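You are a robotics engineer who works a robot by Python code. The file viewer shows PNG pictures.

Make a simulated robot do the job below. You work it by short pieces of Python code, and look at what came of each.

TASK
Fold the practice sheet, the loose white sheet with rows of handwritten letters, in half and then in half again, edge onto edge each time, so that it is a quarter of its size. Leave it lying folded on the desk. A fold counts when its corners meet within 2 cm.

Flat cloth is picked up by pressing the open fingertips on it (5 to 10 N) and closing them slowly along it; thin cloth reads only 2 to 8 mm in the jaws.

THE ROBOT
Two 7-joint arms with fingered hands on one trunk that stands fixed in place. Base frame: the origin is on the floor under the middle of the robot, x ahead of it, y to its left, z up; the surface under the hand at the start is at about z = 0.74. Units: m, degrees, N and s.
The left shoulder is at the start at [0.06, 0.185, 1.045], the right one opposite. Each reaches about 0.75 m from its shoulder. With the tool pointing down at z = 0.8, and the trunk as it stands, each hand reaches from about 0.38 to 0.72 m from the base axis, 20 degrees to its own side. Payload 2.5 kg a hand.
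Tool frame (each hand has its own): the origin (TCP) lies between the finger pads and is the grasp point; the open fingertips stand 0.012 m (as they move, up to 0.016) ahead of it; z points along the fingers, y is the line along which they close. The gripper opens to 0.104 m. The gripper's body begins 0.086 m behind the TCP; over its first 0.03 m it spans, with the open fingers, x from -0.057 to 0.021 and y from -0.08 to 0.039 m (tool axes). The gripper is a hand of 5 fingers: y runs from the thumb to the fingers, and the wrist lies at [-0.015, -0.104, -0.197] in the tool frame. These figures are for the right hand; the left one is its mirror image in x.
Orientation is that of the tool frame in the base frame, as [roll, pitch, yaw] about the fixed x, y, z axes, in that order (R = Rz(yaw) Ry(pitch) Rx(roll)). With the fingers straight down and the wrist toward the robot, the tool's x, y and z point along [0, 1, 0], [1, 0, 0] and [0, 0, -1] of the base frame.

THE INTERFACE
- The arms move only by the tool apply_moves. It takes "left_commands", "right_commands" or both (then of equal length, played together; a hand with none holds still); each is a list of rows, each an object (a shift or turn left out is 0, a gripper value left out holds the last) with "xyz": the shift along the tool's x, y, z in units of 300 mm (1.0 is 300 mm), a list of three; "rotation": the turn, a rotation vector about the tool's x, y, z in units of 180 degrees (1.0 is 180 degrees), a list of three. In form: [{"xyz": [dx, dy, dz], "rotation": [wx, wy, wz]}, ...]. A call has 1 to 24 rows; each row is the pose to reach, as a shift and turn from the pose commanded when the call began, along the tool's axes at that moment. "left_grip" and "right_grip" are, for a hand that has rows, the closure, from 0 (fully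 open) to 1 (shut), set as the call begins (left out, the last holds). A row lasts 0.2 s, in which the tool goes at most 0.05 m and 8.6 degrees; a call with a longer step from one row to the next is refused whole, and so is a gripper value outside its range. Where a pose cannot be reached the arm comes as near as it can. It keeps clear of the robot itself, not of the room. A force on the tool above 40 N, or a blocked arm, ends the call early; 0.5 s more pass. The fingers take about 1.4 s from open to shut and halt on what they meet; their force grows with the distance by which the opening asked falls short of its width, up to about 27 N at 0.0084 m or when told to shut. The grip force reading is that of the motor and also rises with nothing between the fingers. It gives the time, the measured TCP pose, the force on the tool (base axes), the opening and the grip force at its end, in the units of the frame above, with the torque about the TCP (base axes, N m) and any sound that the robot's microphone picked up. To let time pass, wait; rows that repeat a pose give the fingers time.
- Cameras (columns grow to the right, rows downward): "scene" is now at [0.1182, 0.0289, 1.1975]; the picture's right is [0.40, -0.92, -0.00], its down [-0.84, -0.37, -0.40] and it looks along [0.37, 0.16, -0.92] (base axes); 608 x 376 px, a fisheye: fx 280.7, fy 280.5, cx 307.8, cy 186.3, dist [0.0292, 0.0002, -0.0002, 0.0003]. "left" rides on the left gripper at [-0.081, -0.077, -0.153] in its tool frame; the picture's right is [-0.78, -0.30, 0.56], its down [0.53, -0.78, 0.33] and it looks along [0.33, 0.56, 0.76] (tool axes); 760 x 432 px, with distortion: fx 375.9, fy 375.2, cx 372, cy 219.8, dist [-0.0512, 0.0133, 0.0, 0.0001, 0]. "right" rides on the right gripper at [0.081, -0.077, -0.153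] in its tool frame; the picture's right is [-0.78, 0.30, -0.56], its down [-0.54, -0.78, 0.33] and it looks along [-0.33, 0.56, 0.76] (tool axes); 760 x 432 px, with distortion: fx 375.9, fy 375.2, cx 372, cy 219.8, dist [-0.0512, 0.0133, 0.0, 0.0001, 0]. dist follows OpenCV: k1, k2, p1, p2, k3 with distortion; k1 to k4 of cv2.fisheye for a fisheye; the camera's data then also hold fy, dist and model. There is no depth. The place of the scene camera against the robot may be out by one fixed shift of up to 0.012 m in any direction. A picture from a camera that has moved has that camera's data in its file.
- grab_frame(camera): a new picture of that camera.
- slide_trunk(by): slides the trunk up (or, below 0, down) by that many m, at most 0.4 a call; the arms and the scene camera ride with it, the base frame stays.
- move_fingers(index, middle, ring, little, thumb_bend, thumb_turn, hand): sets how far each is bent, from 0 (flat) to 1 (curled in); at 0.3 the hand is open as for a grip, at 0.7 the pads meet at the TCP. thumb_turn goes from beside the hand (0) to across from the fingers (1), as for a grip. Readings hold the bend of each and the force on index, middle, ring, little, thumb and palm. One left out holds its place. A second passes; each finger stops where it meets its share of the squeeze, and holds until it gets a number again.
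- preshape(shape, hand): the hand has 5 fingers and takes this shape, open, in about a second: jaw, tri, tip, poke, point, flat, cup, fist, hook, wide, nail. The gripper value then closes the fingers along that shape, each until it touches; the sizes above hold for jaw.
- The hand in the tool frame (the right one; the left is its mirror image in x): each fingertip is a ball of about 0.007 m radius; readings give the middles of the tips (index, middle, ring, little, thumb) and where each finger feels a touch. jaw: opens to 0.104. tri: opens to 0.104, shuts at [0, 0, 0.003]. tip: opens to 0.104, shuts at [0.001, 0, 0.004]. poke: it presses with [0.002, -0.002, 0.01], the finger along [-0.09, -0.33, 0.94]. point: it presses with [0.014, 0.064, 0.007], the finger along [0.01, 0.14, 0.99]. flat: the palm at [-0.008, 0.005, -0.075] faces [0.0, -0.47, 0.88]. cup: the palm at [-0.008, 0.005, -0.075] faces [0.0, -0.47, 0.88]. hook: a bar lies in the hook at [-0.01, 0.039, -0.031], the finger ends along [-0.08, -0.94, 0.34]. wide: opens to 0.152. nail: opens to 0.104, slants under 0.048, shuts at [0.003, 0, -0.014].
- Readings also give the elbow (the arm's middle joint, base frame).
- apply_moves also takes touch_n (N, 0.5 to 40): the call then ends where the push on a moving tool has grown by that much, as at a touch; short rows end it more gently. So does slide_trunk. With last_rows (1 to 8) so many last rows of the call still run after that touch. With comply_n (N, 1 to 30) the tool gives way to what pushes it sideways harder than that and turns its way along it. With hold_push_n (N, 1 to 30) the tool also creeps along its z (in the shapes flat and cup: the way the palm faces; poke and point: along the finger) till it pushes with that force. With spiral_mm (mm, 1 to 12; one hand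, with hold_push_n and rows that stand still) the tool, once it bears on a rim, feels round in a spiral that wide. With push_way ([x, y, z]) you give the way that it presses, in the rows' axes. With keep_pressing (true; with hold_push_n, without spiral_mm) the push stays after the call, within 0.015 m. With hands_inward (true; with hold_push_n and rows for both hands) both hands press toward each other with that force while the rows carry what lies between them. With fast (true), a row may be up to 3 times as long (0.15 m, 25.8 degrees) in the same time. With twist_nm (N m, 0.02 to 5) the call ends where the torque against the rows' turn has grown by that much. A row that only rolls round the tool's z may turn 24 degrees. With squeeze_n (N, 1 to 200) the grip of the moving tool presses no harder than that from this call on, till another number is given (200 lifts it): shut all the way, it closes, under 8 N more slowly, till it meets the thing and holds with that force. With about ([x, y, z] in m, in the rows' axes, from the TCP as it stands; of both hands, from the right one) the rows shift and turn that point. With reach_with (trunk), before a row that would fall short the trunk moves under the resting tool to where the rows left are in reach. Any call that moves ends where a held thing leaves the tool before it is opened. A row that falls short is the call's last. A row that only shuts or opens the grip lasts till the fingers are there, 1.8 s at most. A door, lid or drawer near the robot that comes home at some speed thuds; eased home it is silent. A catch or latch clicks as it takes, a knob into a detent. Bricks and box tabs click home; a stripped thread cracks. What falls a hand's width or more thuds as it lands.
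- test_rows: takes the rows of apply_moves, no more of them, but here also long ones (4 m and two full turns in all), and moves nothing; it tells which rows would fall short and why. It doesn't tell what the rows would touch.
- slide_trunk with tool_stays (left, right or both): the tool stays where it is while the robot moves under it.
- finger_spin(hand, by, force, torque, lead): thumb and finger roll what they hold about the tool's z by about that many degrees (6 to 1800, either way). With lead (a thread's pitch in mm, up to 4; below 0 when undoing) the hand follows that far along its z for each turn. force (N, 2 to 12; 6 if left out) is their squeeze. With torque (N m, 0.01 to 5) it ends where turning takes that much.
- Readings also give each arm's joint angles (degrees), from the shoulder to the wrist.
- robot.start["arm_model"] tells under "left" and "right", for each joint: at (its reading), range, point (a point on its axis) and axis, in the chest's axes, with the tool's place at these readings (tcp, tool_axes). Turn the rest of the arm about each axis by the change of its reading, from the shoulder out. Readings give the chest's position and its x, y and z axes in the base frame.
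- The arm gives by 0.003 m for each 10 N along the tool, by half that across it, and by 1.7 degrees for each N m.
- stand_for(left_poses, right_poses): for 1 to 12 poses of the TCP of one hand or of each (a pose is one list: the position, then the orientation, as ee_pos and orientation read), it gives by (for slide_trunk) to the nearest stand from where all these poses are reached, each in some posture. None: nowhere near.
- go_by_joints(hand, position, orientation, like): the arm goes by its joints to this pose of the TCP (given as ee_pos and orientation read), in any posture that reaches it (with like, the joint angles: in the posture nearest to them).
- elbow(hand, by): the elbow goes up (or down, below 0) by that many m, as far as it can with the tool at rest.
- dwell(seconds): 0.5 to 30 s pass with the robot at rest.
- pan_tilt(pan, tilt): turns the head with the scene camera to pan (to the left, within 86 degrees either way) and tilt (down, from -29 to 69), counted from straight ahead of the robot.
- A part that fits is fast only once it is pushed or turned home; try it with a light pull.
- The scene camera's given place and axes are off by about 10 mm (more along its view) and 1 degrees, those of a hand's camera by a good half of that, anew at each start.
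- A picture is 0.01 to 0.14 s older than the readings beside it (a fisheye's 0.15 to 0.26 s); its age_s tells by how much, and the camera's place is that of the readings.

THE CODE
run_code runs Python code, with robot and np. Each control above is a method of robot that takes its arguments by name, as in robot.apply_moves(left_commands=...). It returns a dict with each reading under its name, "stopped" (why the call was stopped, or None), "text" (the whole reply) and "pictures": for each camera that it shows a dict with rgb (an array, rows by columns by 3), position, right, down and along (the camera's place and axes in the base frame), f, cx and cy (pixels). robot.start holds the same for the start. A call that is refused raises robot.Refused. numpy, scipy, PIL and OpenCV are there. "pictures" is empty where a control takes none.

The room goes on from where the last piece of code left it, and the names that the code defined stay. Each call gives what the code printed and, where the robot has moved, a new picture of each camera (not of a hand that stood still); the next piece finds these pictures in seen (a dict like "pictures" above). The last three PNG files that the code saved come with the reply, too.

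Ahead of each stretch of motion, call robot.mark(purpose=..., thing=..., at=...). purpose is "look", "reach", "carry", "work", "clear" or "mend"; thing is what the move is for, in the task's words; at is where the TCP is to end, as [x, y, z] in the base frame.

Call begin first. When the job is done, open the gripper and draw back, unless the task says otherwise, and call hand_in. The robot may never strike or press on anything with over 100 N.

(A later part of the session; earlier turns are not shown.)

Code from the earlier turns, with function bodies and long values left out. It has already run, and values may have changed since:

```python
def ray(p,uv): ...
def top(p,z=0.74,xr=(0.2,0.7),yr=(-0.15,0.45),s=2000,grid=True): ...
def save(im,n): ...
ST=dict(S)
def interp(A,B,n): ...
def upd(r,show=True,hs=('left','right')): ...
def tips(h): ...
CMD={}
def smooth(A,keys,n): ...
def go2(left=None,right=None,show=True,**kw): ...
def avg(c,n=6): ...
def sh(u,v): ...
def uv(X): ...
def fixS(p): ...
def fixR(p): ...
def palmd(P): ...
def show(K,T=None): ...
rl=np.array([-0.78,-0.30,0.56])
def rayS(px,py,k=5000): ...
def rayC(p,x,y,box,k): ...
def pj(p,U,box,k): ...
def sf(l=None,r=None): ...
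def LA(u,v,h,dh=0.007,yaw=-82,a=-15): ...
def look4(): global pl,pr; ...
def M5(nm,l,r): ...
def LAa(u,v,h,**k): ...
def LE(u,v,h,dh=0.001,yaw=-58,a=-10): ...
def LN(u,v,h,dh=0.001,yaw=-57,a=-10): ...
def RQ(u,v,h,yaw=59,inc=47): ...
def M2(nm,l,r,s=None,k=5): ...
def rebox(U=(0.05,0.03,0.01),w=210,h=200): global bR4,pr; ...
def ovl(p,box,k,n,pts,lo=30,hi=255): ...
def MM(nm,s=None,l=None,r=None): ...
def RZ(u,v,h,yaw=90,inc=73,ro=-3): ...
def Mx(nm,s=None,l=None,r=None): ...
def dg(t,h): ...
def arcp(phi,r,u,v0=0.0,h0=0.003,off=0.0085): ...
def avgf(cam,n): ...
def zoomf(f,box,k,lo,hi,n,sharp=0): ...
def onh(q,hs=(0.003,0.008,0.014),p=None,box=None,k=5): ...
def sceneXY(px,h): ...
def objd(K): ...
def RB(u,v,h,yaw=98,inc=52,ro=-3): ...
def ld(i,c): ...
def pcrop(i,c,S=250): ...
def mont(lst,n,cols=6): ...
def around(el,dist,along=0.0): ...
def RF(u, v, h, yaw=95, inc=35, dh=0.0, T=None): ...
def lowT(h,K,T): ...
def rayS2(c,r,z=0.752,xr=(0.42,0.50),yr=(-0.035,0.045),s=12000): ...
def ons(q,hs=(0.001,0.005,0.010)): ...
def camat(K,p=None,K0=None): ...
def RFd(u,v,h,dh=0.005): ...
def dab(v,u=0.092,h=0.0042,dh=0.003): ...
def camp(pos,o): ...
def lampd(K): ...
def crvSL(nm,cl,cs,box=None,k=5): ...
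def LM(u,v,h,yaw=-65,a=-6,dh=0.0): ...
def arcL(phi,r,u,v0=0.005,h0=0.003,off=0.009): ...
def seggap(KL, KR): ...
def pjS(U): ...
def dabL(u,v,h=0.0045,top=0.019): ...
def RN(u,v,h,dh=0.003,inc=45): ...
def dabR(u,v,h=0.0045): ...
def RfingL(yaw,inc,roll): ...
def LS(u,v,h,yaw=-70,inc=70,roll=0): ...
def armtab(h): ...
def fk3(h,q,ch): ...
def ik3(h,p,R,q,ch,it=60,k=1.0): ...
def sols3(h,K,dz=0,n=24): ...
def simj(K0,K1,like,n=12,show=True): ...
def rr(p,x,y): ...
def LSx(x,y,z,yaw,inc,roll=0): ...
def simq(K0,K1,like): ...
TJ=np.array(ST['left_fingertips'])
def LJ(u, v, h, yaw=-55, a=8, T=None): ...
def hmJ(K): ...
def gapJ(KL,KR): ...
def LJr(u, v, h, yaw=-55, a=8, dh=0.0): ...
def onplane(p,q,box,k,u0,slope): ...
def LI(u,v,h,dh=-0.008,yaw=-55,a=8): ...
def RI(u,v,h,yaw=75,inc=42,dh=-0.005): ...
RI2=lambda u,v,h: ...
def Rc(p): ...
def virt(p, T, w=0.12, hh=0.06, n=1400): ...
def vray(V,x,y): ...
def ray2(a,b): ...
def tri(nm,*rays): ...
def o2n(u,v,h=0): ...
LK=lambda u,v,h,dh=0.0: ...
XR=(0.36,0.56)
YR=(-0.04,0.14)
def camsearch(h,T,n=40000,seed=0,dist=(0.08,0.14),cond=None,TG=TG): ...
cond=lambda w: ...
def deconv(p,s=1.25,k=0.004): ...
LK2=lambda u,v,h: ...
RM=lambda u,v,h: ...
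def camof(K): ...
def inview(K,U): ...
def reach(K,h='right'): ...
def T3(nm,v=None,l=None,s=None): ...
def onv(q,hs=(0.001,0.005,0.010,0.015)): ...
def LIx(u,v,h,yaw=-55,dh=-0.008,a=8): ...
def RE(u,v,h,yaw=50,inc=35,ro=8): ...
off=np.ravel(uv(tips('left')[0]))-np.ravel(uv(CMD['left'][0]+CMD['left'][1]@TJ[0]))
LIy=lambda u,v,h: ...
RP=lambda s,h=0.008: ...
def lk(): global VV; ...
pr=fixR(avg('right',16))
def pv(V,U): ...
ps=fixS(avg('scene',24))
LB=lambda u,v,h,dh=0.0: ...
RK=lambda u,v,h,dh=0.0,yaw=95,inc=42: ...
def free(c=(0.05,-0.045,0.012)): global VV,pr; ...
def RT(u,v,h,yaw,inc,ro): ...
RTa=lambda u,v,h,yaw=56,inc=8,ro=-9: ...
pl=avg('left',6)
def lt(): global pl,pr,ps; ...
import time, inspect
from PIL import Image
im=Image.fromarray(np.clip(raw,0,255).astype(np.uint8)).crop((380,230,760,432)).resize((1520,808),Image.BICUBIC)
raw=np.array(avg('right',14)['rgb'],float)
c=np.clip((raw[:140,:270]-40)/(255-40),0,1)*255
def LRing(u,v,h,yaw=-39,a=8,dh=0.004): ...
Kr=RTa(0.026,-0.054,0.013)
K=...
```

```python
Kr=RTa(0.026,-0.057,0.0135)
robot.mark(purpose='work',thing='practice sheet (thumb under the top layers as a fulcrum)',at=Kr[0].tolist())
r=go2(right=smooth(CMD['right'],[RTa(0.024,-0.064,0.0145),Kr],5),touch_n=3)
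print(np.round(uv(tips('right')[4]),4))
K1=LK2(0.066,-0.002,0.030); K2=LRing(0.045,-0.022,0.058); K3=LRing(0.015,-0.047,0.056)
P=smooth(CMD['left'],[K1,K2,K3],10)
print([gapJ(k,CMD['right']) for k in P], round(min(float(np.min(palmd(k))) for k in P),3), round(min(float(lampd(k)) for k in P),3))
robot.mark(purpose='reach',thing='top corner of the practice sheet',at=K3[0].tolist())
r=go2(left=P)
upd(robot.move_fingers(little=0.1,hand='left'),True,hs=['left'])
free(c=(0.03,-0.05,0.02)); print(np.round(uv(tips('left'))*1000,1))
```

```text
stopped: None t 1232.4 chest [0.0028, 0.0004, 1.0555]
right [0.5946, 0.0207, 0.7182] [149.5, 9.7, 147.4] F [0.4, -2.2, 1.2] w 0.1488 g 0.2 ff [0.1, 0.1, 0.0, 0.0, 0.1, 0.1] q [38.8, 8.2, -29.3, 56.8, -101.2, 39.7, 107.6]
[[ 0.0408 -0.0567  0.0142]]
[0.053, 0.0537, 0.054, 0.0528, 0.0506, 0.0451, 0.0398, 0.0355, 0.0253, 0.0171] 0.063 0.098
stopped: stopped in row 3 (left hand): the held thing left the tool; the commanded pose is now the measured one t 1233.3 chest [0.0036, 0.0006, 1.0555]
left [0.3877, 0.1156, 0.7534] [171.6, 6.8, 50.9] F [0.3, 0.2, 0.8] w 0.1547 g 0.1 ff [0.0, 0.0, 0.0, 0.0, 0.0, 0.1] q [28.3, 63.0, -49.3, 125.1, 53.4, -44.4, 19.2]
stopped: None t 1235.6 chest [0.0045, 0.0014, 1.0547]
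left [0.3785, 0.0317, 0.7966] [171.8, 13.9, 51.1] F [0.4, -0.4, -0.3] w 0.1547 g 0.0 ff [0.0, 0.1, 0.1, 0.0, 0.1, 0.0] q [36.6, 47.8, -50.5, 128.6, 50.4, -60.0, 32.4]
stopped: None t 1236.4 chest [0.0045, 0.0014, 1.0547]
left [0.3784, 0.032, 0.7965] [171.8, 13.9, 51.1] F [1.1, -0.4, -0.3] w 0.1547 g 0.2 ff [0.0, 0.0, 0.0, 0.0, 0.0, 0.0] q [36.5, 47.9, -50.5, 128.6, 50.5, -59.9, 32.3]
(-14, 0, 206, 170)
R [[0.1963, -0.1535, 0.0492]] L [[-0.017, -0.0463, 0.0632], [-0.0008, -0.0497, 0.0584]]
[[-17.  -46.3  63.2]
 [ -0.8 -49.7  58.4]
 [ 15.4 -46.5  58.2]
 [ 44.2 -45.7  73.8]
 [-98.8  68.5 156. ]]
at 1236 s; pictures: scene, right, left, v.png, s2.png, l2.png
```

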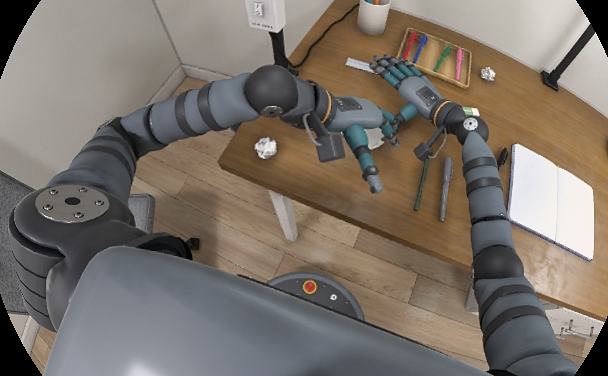

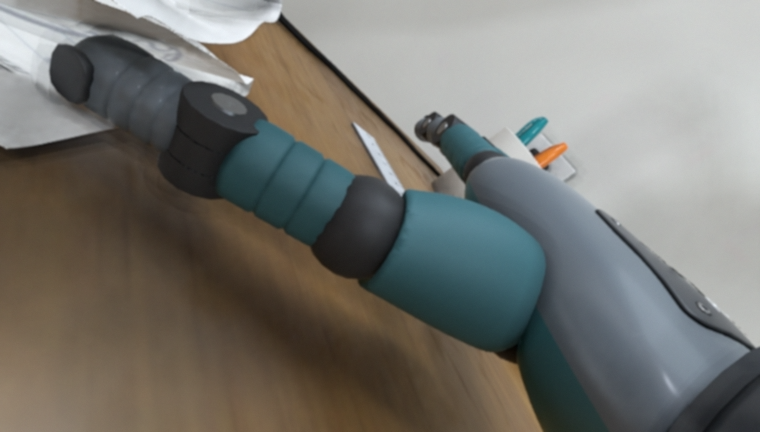

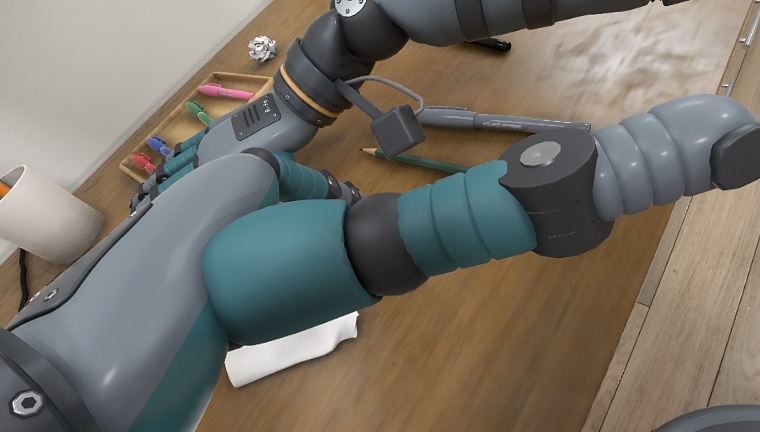

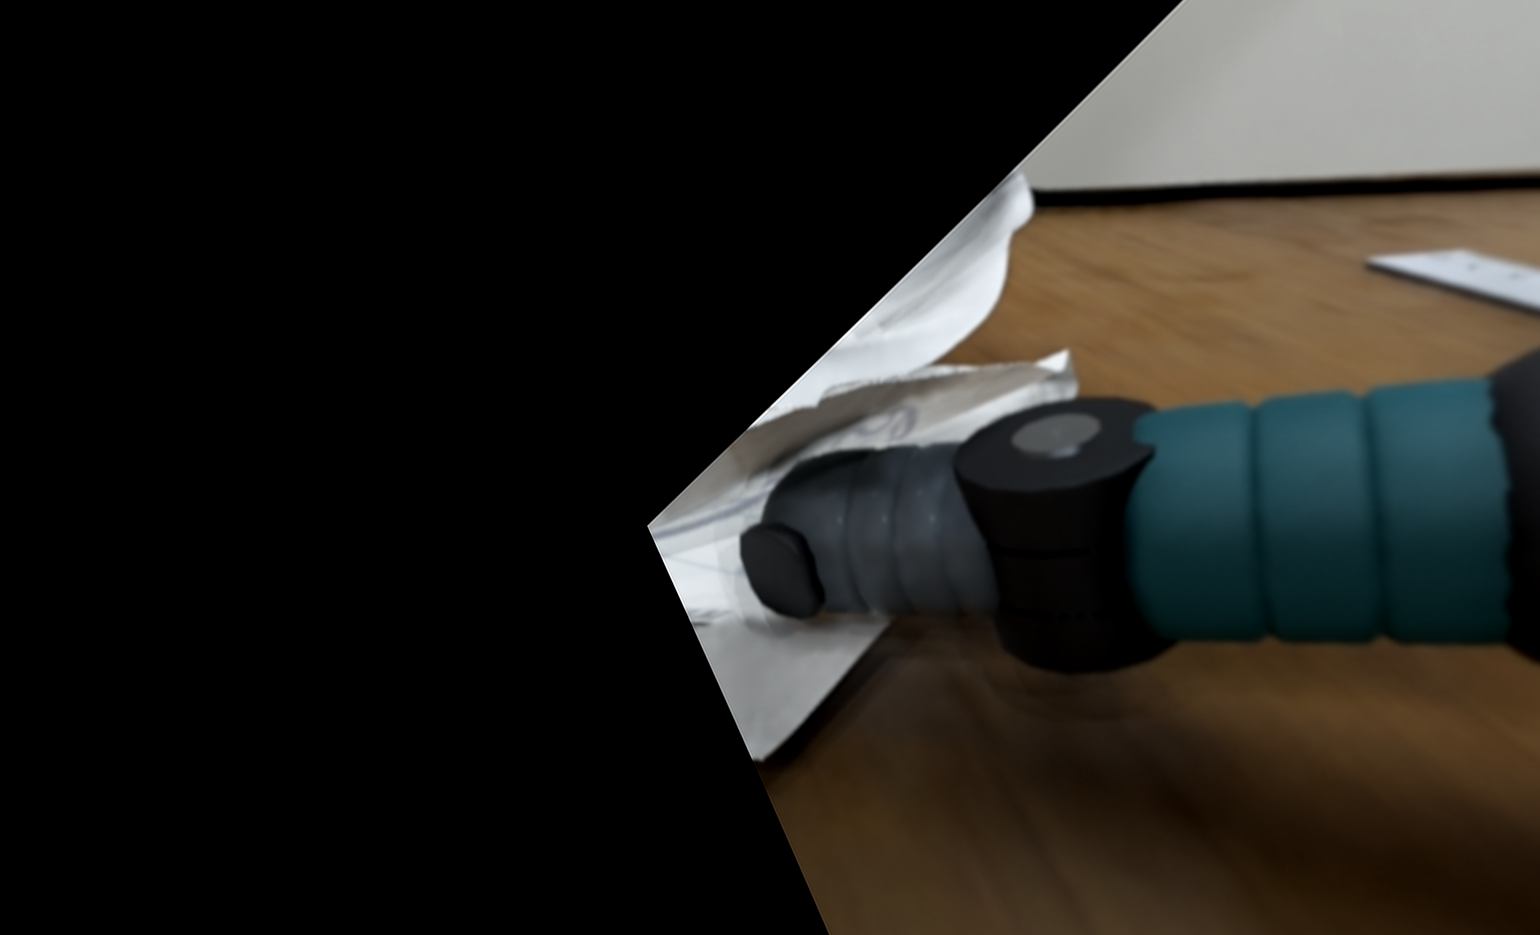

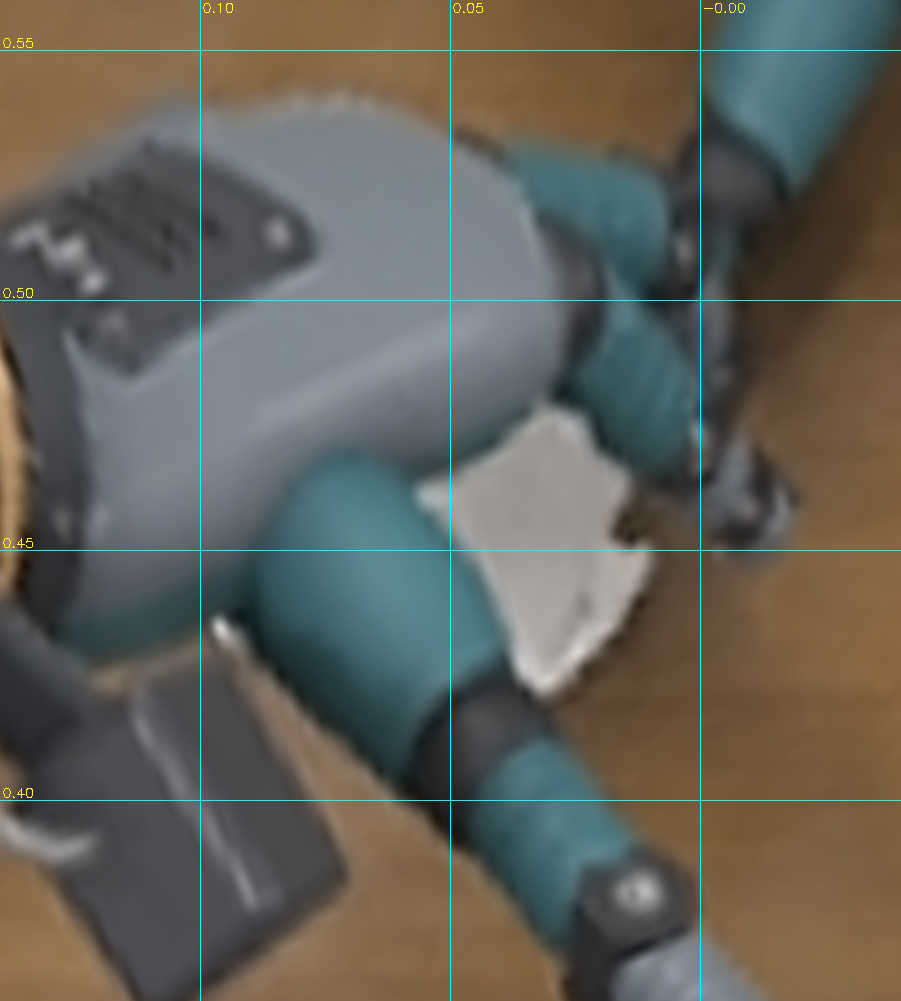

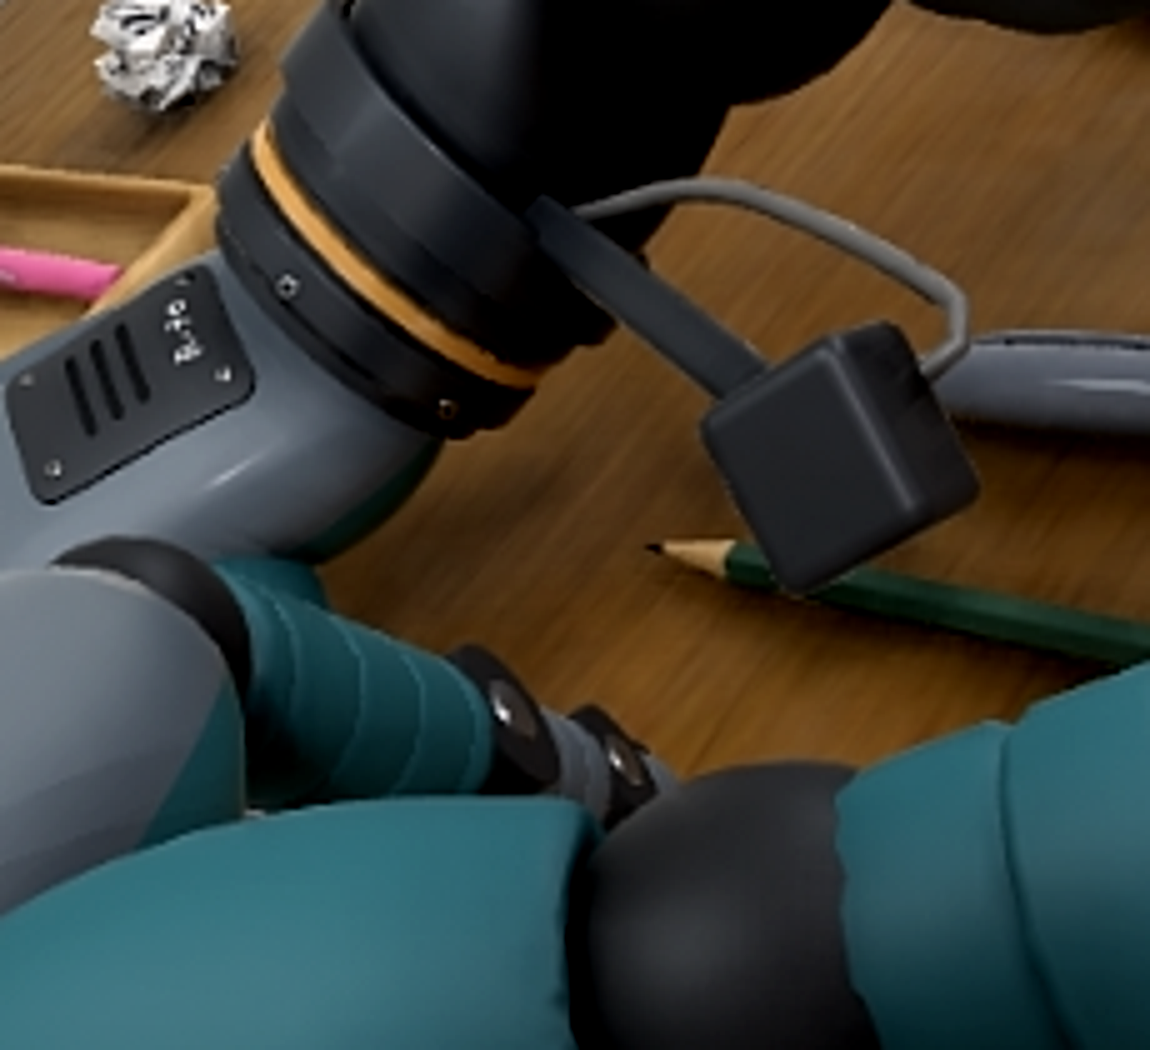

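```python
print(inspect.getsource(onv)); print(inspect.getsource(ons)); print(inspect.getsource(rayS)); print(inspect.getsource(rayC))
print('LL',onv(760,760,0.002))
for p in[(650,545),(530,690),(630,480),(560,410),(420,490),(222,628)]:
    print(p,[np.round(np.ravel(ons(*p,h))*1,4).tolist() for h in(0.003,0.02,0.04)])
rl=np.array(avg('left',6)['rgb'],float)
Image.fromarray(np.clip((rl[270:432,190:400]-60)/195*255,0,255).astype(np.uint8)).resize((1260,972),Image.BICUBIC).save('a.png')
raw=np.array(avg('right',10)['rgb'],float)
Image.fromarray(np.clip((raw[:170,:300]-40)/215*255,0,255).astype(np.uint8)).resize((1500,850),Image.BICUBIC).save('raw.png')
```

```text
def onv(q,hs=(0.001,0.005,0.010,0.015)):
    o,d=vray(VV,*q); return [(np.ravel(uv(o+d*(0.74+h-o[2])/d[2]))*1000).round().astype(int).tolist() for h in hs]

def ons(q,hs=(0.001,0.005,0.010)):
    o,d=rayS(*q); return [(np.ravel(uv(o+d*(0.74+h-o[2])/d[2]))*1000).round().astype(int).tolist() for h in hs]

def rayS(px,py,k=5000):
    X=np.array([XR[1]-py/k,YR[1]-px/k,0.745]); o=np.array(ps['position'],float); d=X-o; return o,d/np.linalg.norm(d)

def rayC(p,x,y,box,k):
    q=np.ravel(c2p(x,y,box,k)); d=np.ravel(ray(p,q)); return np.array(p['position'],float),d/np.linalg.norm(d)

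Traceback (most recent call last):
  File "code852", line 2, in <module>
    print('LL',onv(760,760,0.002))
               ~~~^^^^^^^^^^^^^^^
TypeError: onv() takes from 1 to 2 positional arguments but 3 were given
at 1236 s; pictures: none, as the robot has not moved
```

```python
print('LL',onv((760,760)))
for p in[(650,545),(530,690),(630,480),(560,410),(420,490),(222,628)]:
    print(p,ons(p,(0.003,0.02,0.04)))
rl=np.array(avg('left',6)['rgb'],float)
Image.fromarray(np.clip((rl[270:432,190:400]-60)/195*255,0,255).astype(np.uint8)).resize((1260,972),Image.BICUBIC).save('a.png')
raw=np.array(avg('right',10)['rgb'],float)
Image.fromarray(np.clip((raw[:170,:300]-40)/215*255,0,255).astype(np.uint8)).resize((1500,850),Image.BICUBIC).save('raw.png')
def onl(q,hs=(0.003,0.02,0.04)):
    d=np.ravel(ray(pl,np.array(q,float))); o=np.array(pl['position'],float); return [(np.ravel(uv(o+d*(0.74+h-o[2])/d[2]))*1000).round().astype(int).tolist() for h in hs]
for q in[(234,387),(225,357),(357,313),(356,337),(340,342)]: print(q,onl(q))
```

```text
LL [[15, -57, 1], [11, -60, 5], [6, -62, 10], [1, -65, 15]]
(650, 545) [[17, -60, 3], [10, -51, 20], [1, -39, 40]]
(530, 690) [[17, -23, 3], [10, -14, 20], [1, -4, 40]]
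(630, 480) [[28, -68, 3], [21, -58, 20], [12, -46, 40]]
(560, 410) [[48, -70, 3], [40, -60, 20], [30, -48, 40]]
(420, 490) [[59, -39, 3], [51, -30, 20], [40, -20, 40]]
(222, 628) [[72, 7, 3], [63, 15, 20], [52, 23, 40]]
(234, 387) [[114, 5, 3], [100, 13, 20], [83, 23, 40]]
(225, 357) [[123, -20, 3], [108, -9, 20], [90, 3, 40]]
(357, 313) [[17, -13, 3], [10, -3, 20], [3, 9, 40]]
(356, 337) [[20, 3, 3], [14, 12, 20], [6, 22, 40]]
(340, 342) [[32, 2, 3], [24, 11, 20], [15, 21, 40]]
at 1236 s; pictures: a.png, raw.png
```

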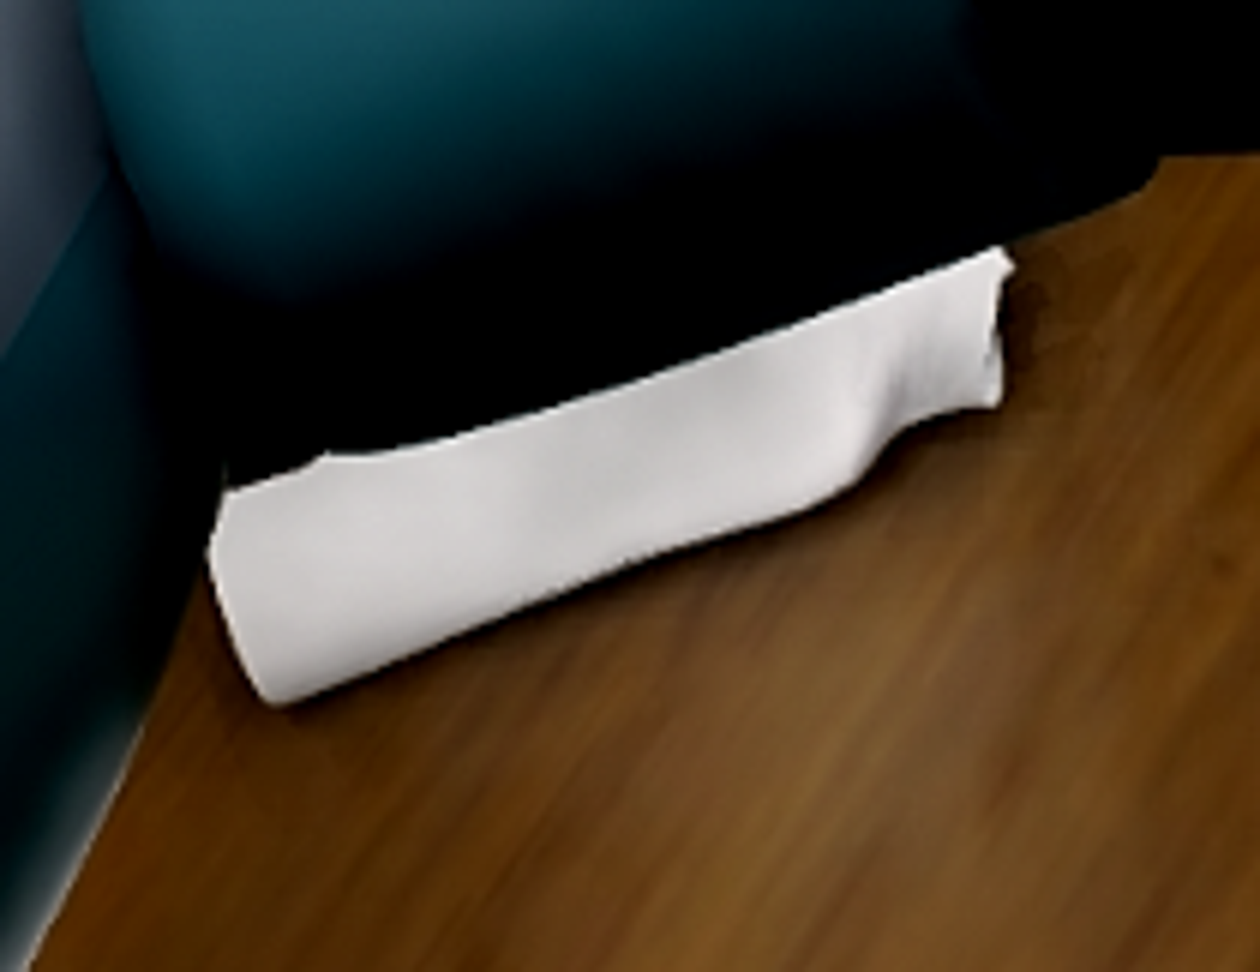

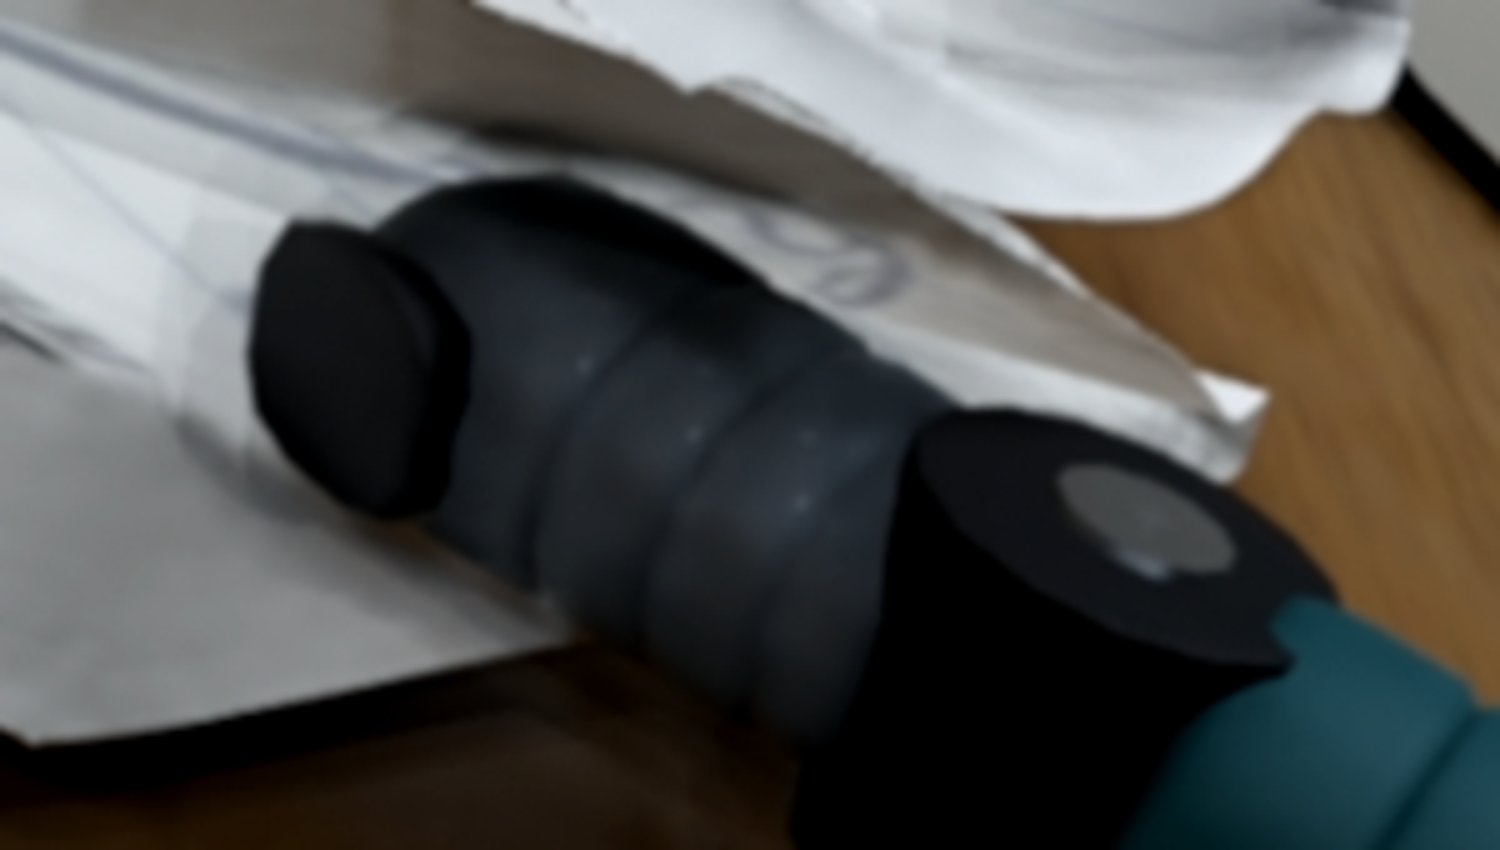

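```python
robot.mark(purpose='work',thing='top corner of the practice sheet (bend it down)',at=LRing(0.016,-0.056,0.012)[0].tolist())
upd(robot.move_fingers(little=1.0,hand='left'),False,hs=['left'])
ks=[LRing(0.020,-0.039,0.054),LRing(0.021,-0.046,0.044),LRing(0.021,-0.052,0.034)]
r=go2(left=smooth(CMD['left'],ks,7),touch_n=3)
print(np.round(uv(tips('left'))*1000,1))
def pics():
    global pl,pr,ps
    pr=fixR(avg('right',6)); pl=avg('left',4); ps=fixS(avg('scene',8))
    raw=np.array(pr['rgb'],float)
    Image.fromarray(np.clip((raw[:170,:300]-30)/225*255,0,255).astype(np.uint8)).resize((1200,680),Image.BICUBIC).save('raw.png')
    save(top(ps,0.745,XR,YR,5000),'s2.png')
pics()
```

```text
stopped: None t 1239.7 chest [0.0045, 0.0014, 1.0547]
left [0.3849, 0.0353, 0.7726] [171.9, 13.9, 51.1] F [0.8, -0.7, -0.5] w 0.1547 g 0.1 ff [0.1, 0.0, 0.1, 0.0, 0.1, 0.0] q [34.3, 47.3, -51.7, 124.6, 49.1, -56.0, 29.4]
[[-10.3 -49.2  39.2]
 [  5.9 -52.6  34.4]
 [ 21.8 -51.5  34.6]
 [ 34.8  26.5  43.9]
 [-92.1  65.4 132.2]]
at 1240 s; pictures: scene, left, raw.png, s2.png
```

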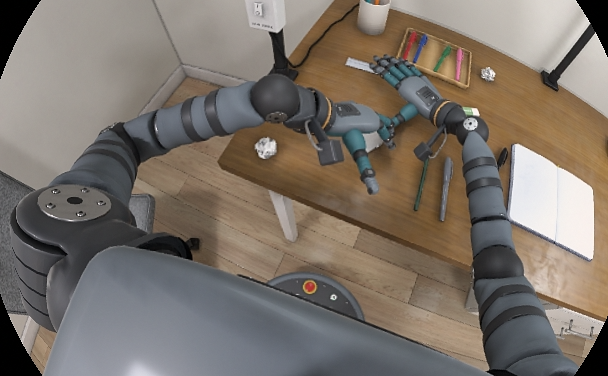

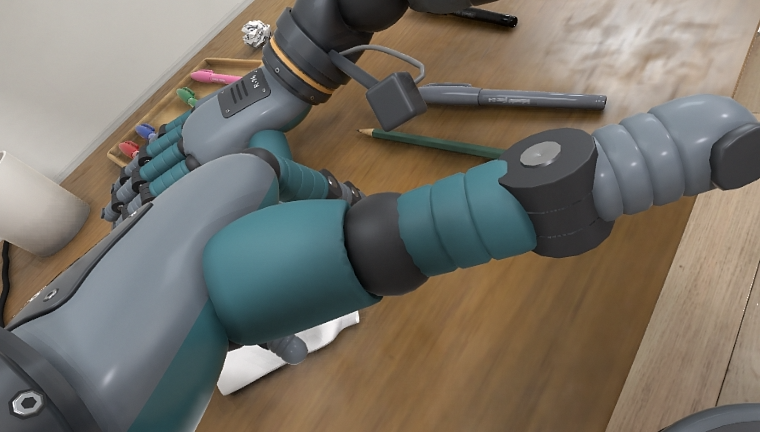

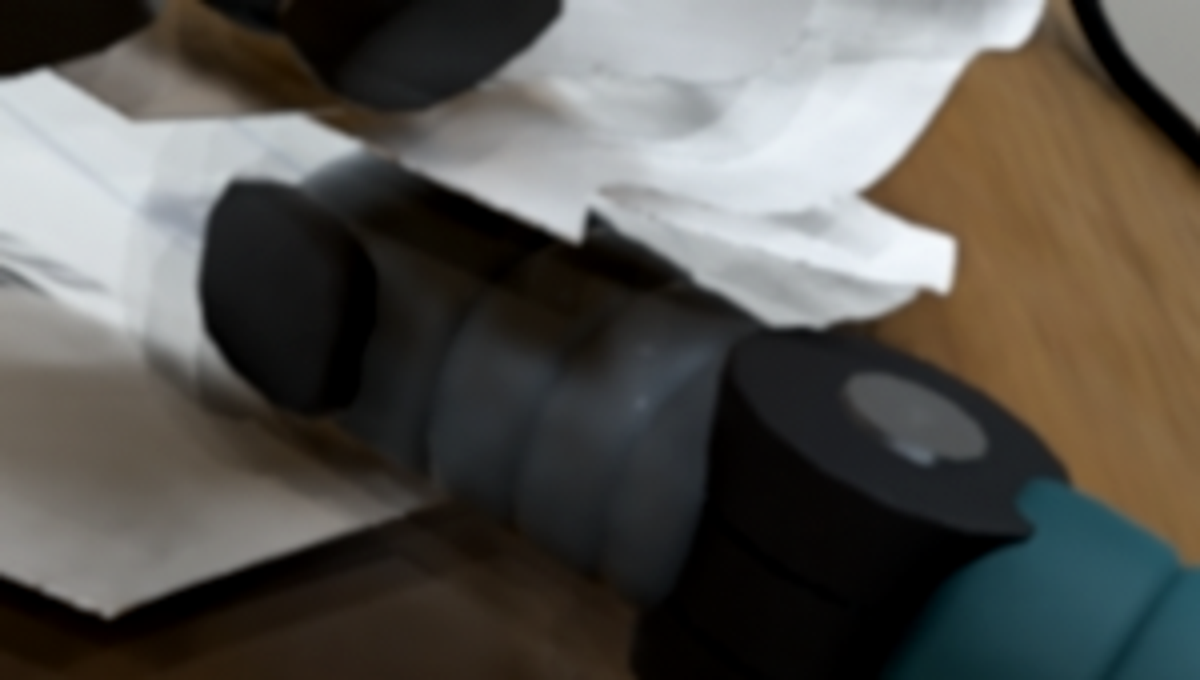

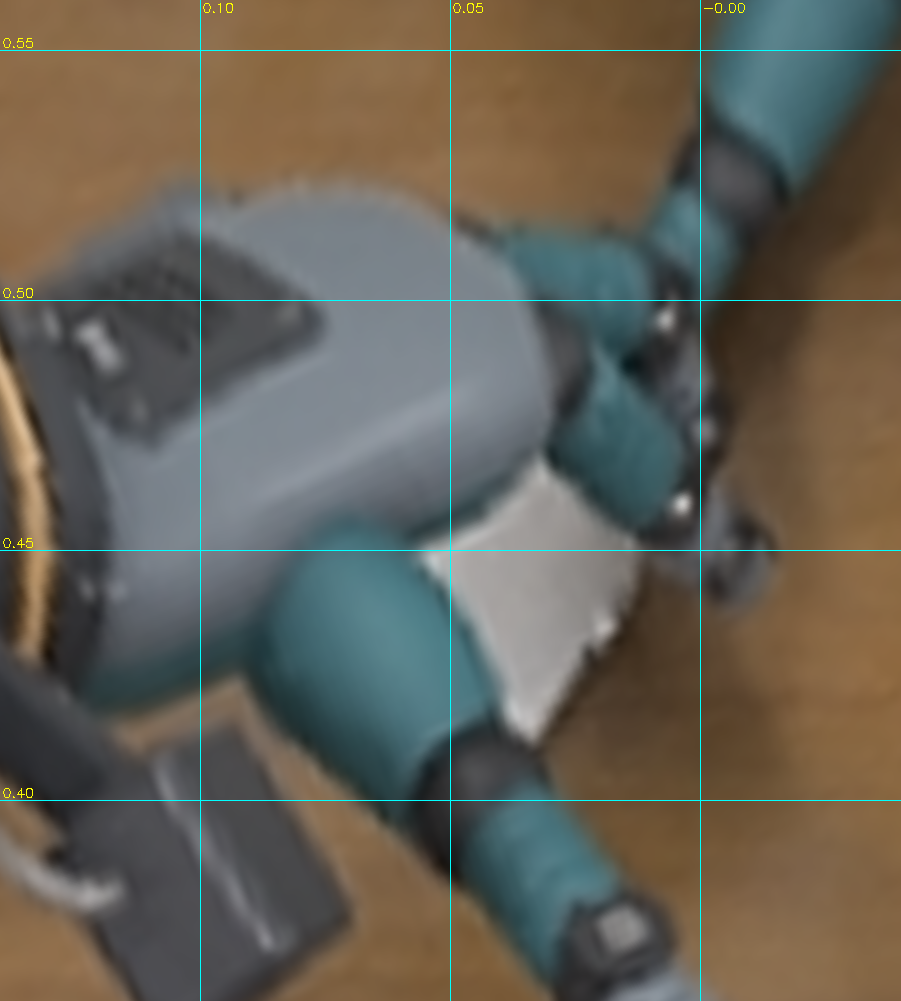

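```python
def onr(q,hs=(0.003,0.012,0.02,0.028),k=4):
    d=np.ravel(ray(pr,np.array(q,float)/k)); o=np.array(pr['position'],float); return [(np.ravel(uv(o+d*(0.74+h-o[2])/d[2]))*1000).round().astype(int).tolist() for h in hs]
print('cam',np.round(uv(pr['position'])*1000))
for q in[(110,615),(135,120),(580,243),(590,200),(330,112),(50,70),(760,325),(950,290)]: print(q,onr(q))
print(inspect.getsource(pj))
for X in list(tips('left')[:3])+[tips('right')[4]]: print(np.round(np.ravel(pj(pr,X))*4))
print(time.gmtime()[3:6])
```

```text
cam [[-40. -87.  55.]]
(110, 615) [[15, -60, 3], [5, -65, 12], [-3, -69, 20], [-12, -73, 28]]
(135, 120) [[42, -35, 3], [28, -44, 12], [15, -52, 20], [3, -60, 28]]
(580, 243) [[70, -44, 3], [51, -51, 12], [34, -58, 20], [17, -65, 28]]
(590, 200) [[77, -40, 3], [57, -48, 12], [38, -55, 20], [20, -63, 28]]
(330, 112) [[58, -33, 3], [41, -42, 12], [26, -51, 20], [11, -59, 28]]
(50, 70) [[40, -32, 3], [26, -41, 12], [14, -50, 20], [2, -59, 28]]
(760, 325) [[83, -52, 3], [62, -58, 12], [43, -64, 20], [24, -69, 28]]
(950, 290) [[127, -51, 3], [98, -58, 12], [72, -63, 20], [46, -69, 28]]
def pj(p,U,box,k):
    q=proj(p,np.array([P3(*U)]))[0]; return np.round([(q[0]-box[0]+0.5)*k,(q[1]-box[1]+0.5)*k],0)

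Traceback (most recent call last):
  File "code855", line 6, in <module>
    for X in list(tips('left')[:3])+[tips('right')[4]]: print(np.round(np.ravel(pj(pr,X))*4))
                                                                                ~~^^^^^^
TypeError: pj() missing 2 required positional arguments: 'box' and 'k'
at 1240 s; pictures: none, as the robot has not moved
```

```python
ks=[LRing(0.018,-0.053,0.026),LRing(0.016,-0.054,0.017),LRing(0.017,-0.054,0.0115),LRing(0.020,-0.054,0.0105)]
r=go2(left=smooth(CMD['left'],ks,9),touch_n=3)
print(np.round(uv(tips('left'))*1000,1))
pics()
```

```text
stopped: None t 1242.0 chest [0.0044, 0.0014, 1.0547]
left [0.3867, 0.0311, 0.7491] [171.7, 13.9, 50.9] F [-0.4, -0.1, 0.2] w 0.1547 g 0.0 ff [0.0, 0.1, 0.0, 0.1, 0.0, 0.1] q [31.7, 46.4, -53.1, 121.7, 46.6, -52.5, 27.8]
[[-12.5 -53.3  15.9]
 [  3.6 -56.7  11.1]
 [ 19.4 -54.   10. ]
 [ 35.6  31.3  39.7]
 [-94.1  61.9 108.5]]
at 1242 s; pictures: scene, left, raw.png, s2.png
```

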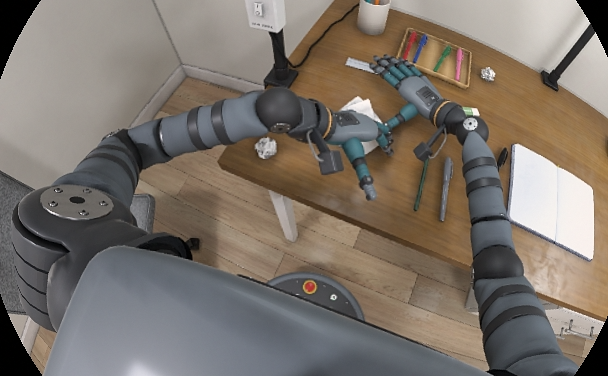

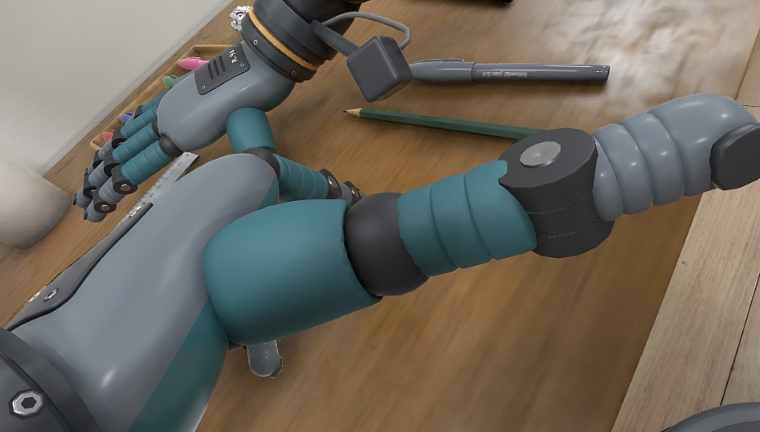

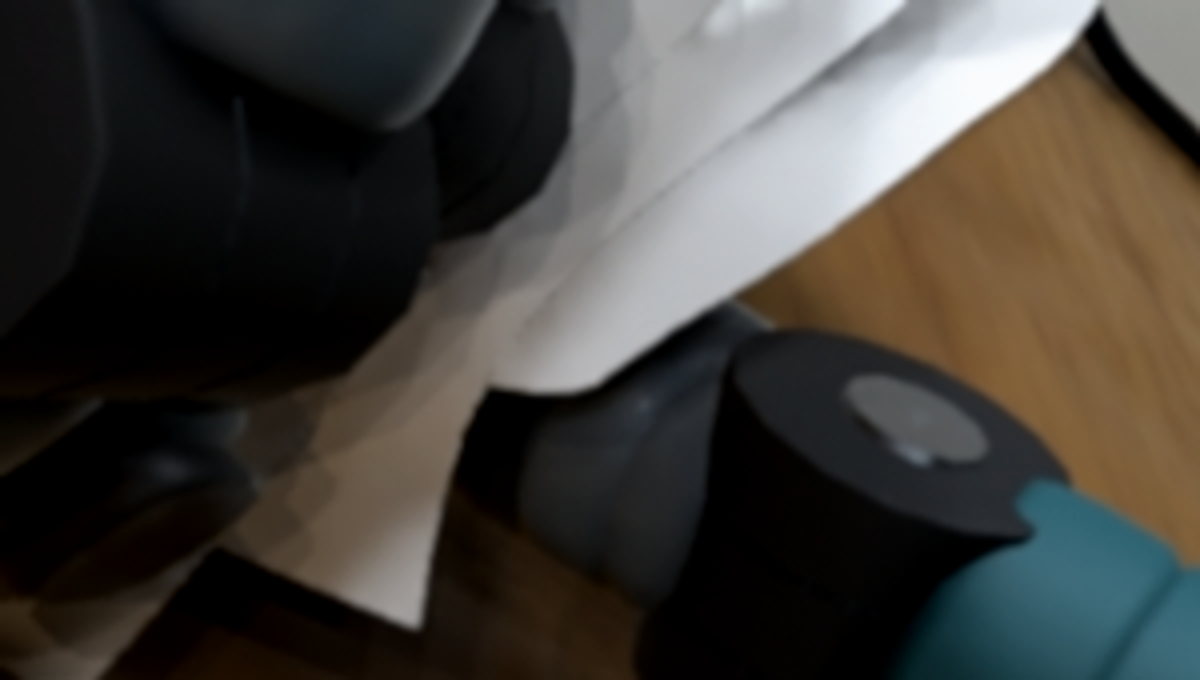

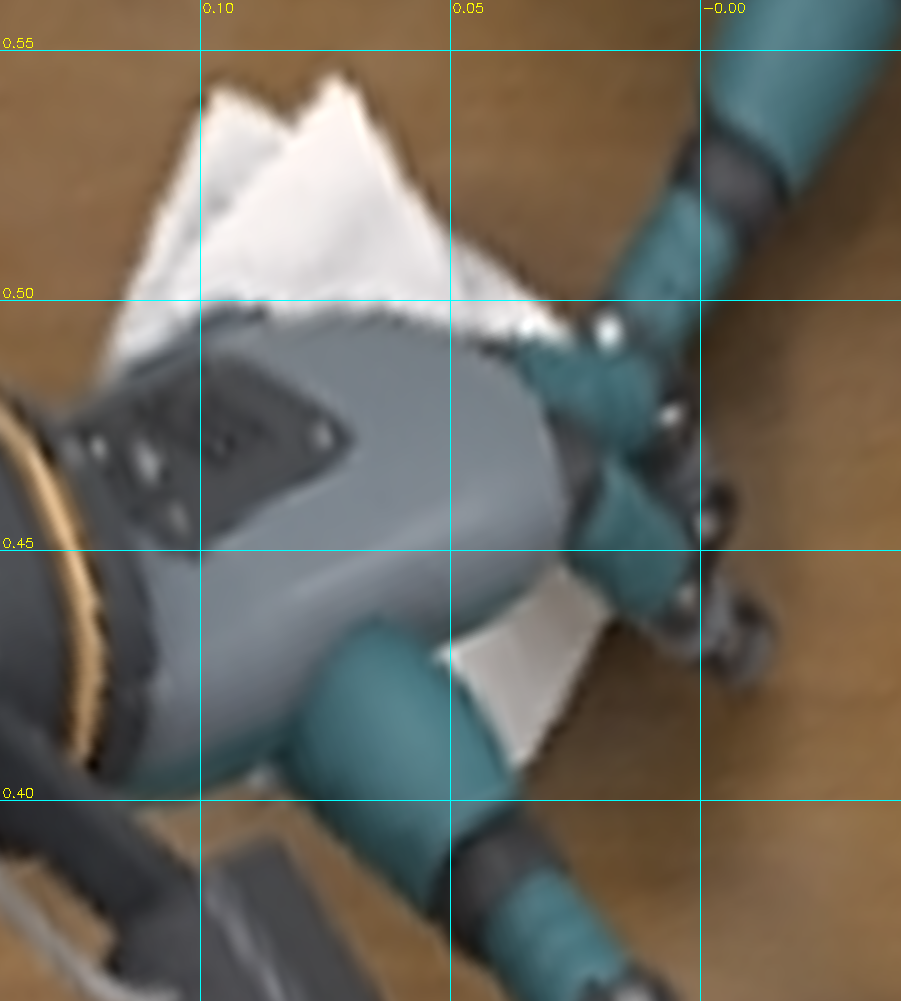

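```python
def LM(u,v,h,yaw=-39,a=8,dh=0.006): return LJr(u,v,h,yaw,a,dh)
show(LM(0.018,-0.056,0.011),TJ)
robot.mark(purpose='work',thing='top corner of the practice sheet (bend it down)',at=LM(0.018,-0.056,0.011)[0].tolist())
ks=[LRing(0.020,-0.053,0.022),LRing(0.024,-0.049,0.038),LM(0.021,-0.044,0.056)]
r=go2(left=smooth(CMD['left'],ks,7))
upd(robot.move_fingers(ring=1.0,little=0.3,hand='left'),False,hs=['left'])
print(np.round(uv(tips('left'))*1000,1))
pics()
```

```text
[[0.0014, -0.0517, 0.0154], [0.018, -0.056, 0.011], [0.0342, -0.056, 0.0094], [0.0592, -0.0493, 0.0217], [-0.0742, 0.0602, 0.1143]]
stopped: None t 1243.9 chest [0.0045, 0.0015, 1.0547]
left [0.3899, 0.0513, 0.7953] [171.8, 17.3, 51.0] F [0.4, 0.4, 0.2] w 0.1547 g 0.0 ff [0.0, 0.1, 0.0, 0.1, 0.0, 0.0] q [36.2, 51.8, -48.2, 124.2, 60.0, -54.6, 26.1]
[[  5.2 -42.9  62. ]
 [ 21.  -46.3  56.2]
 [ 36.6  -2.3  48.7]
 [ 60.1  27.5  78.1]
 [-70.8  72.1 159.3]]
at 1245 s; pictures: scene, left, raw.png, s2.png
```

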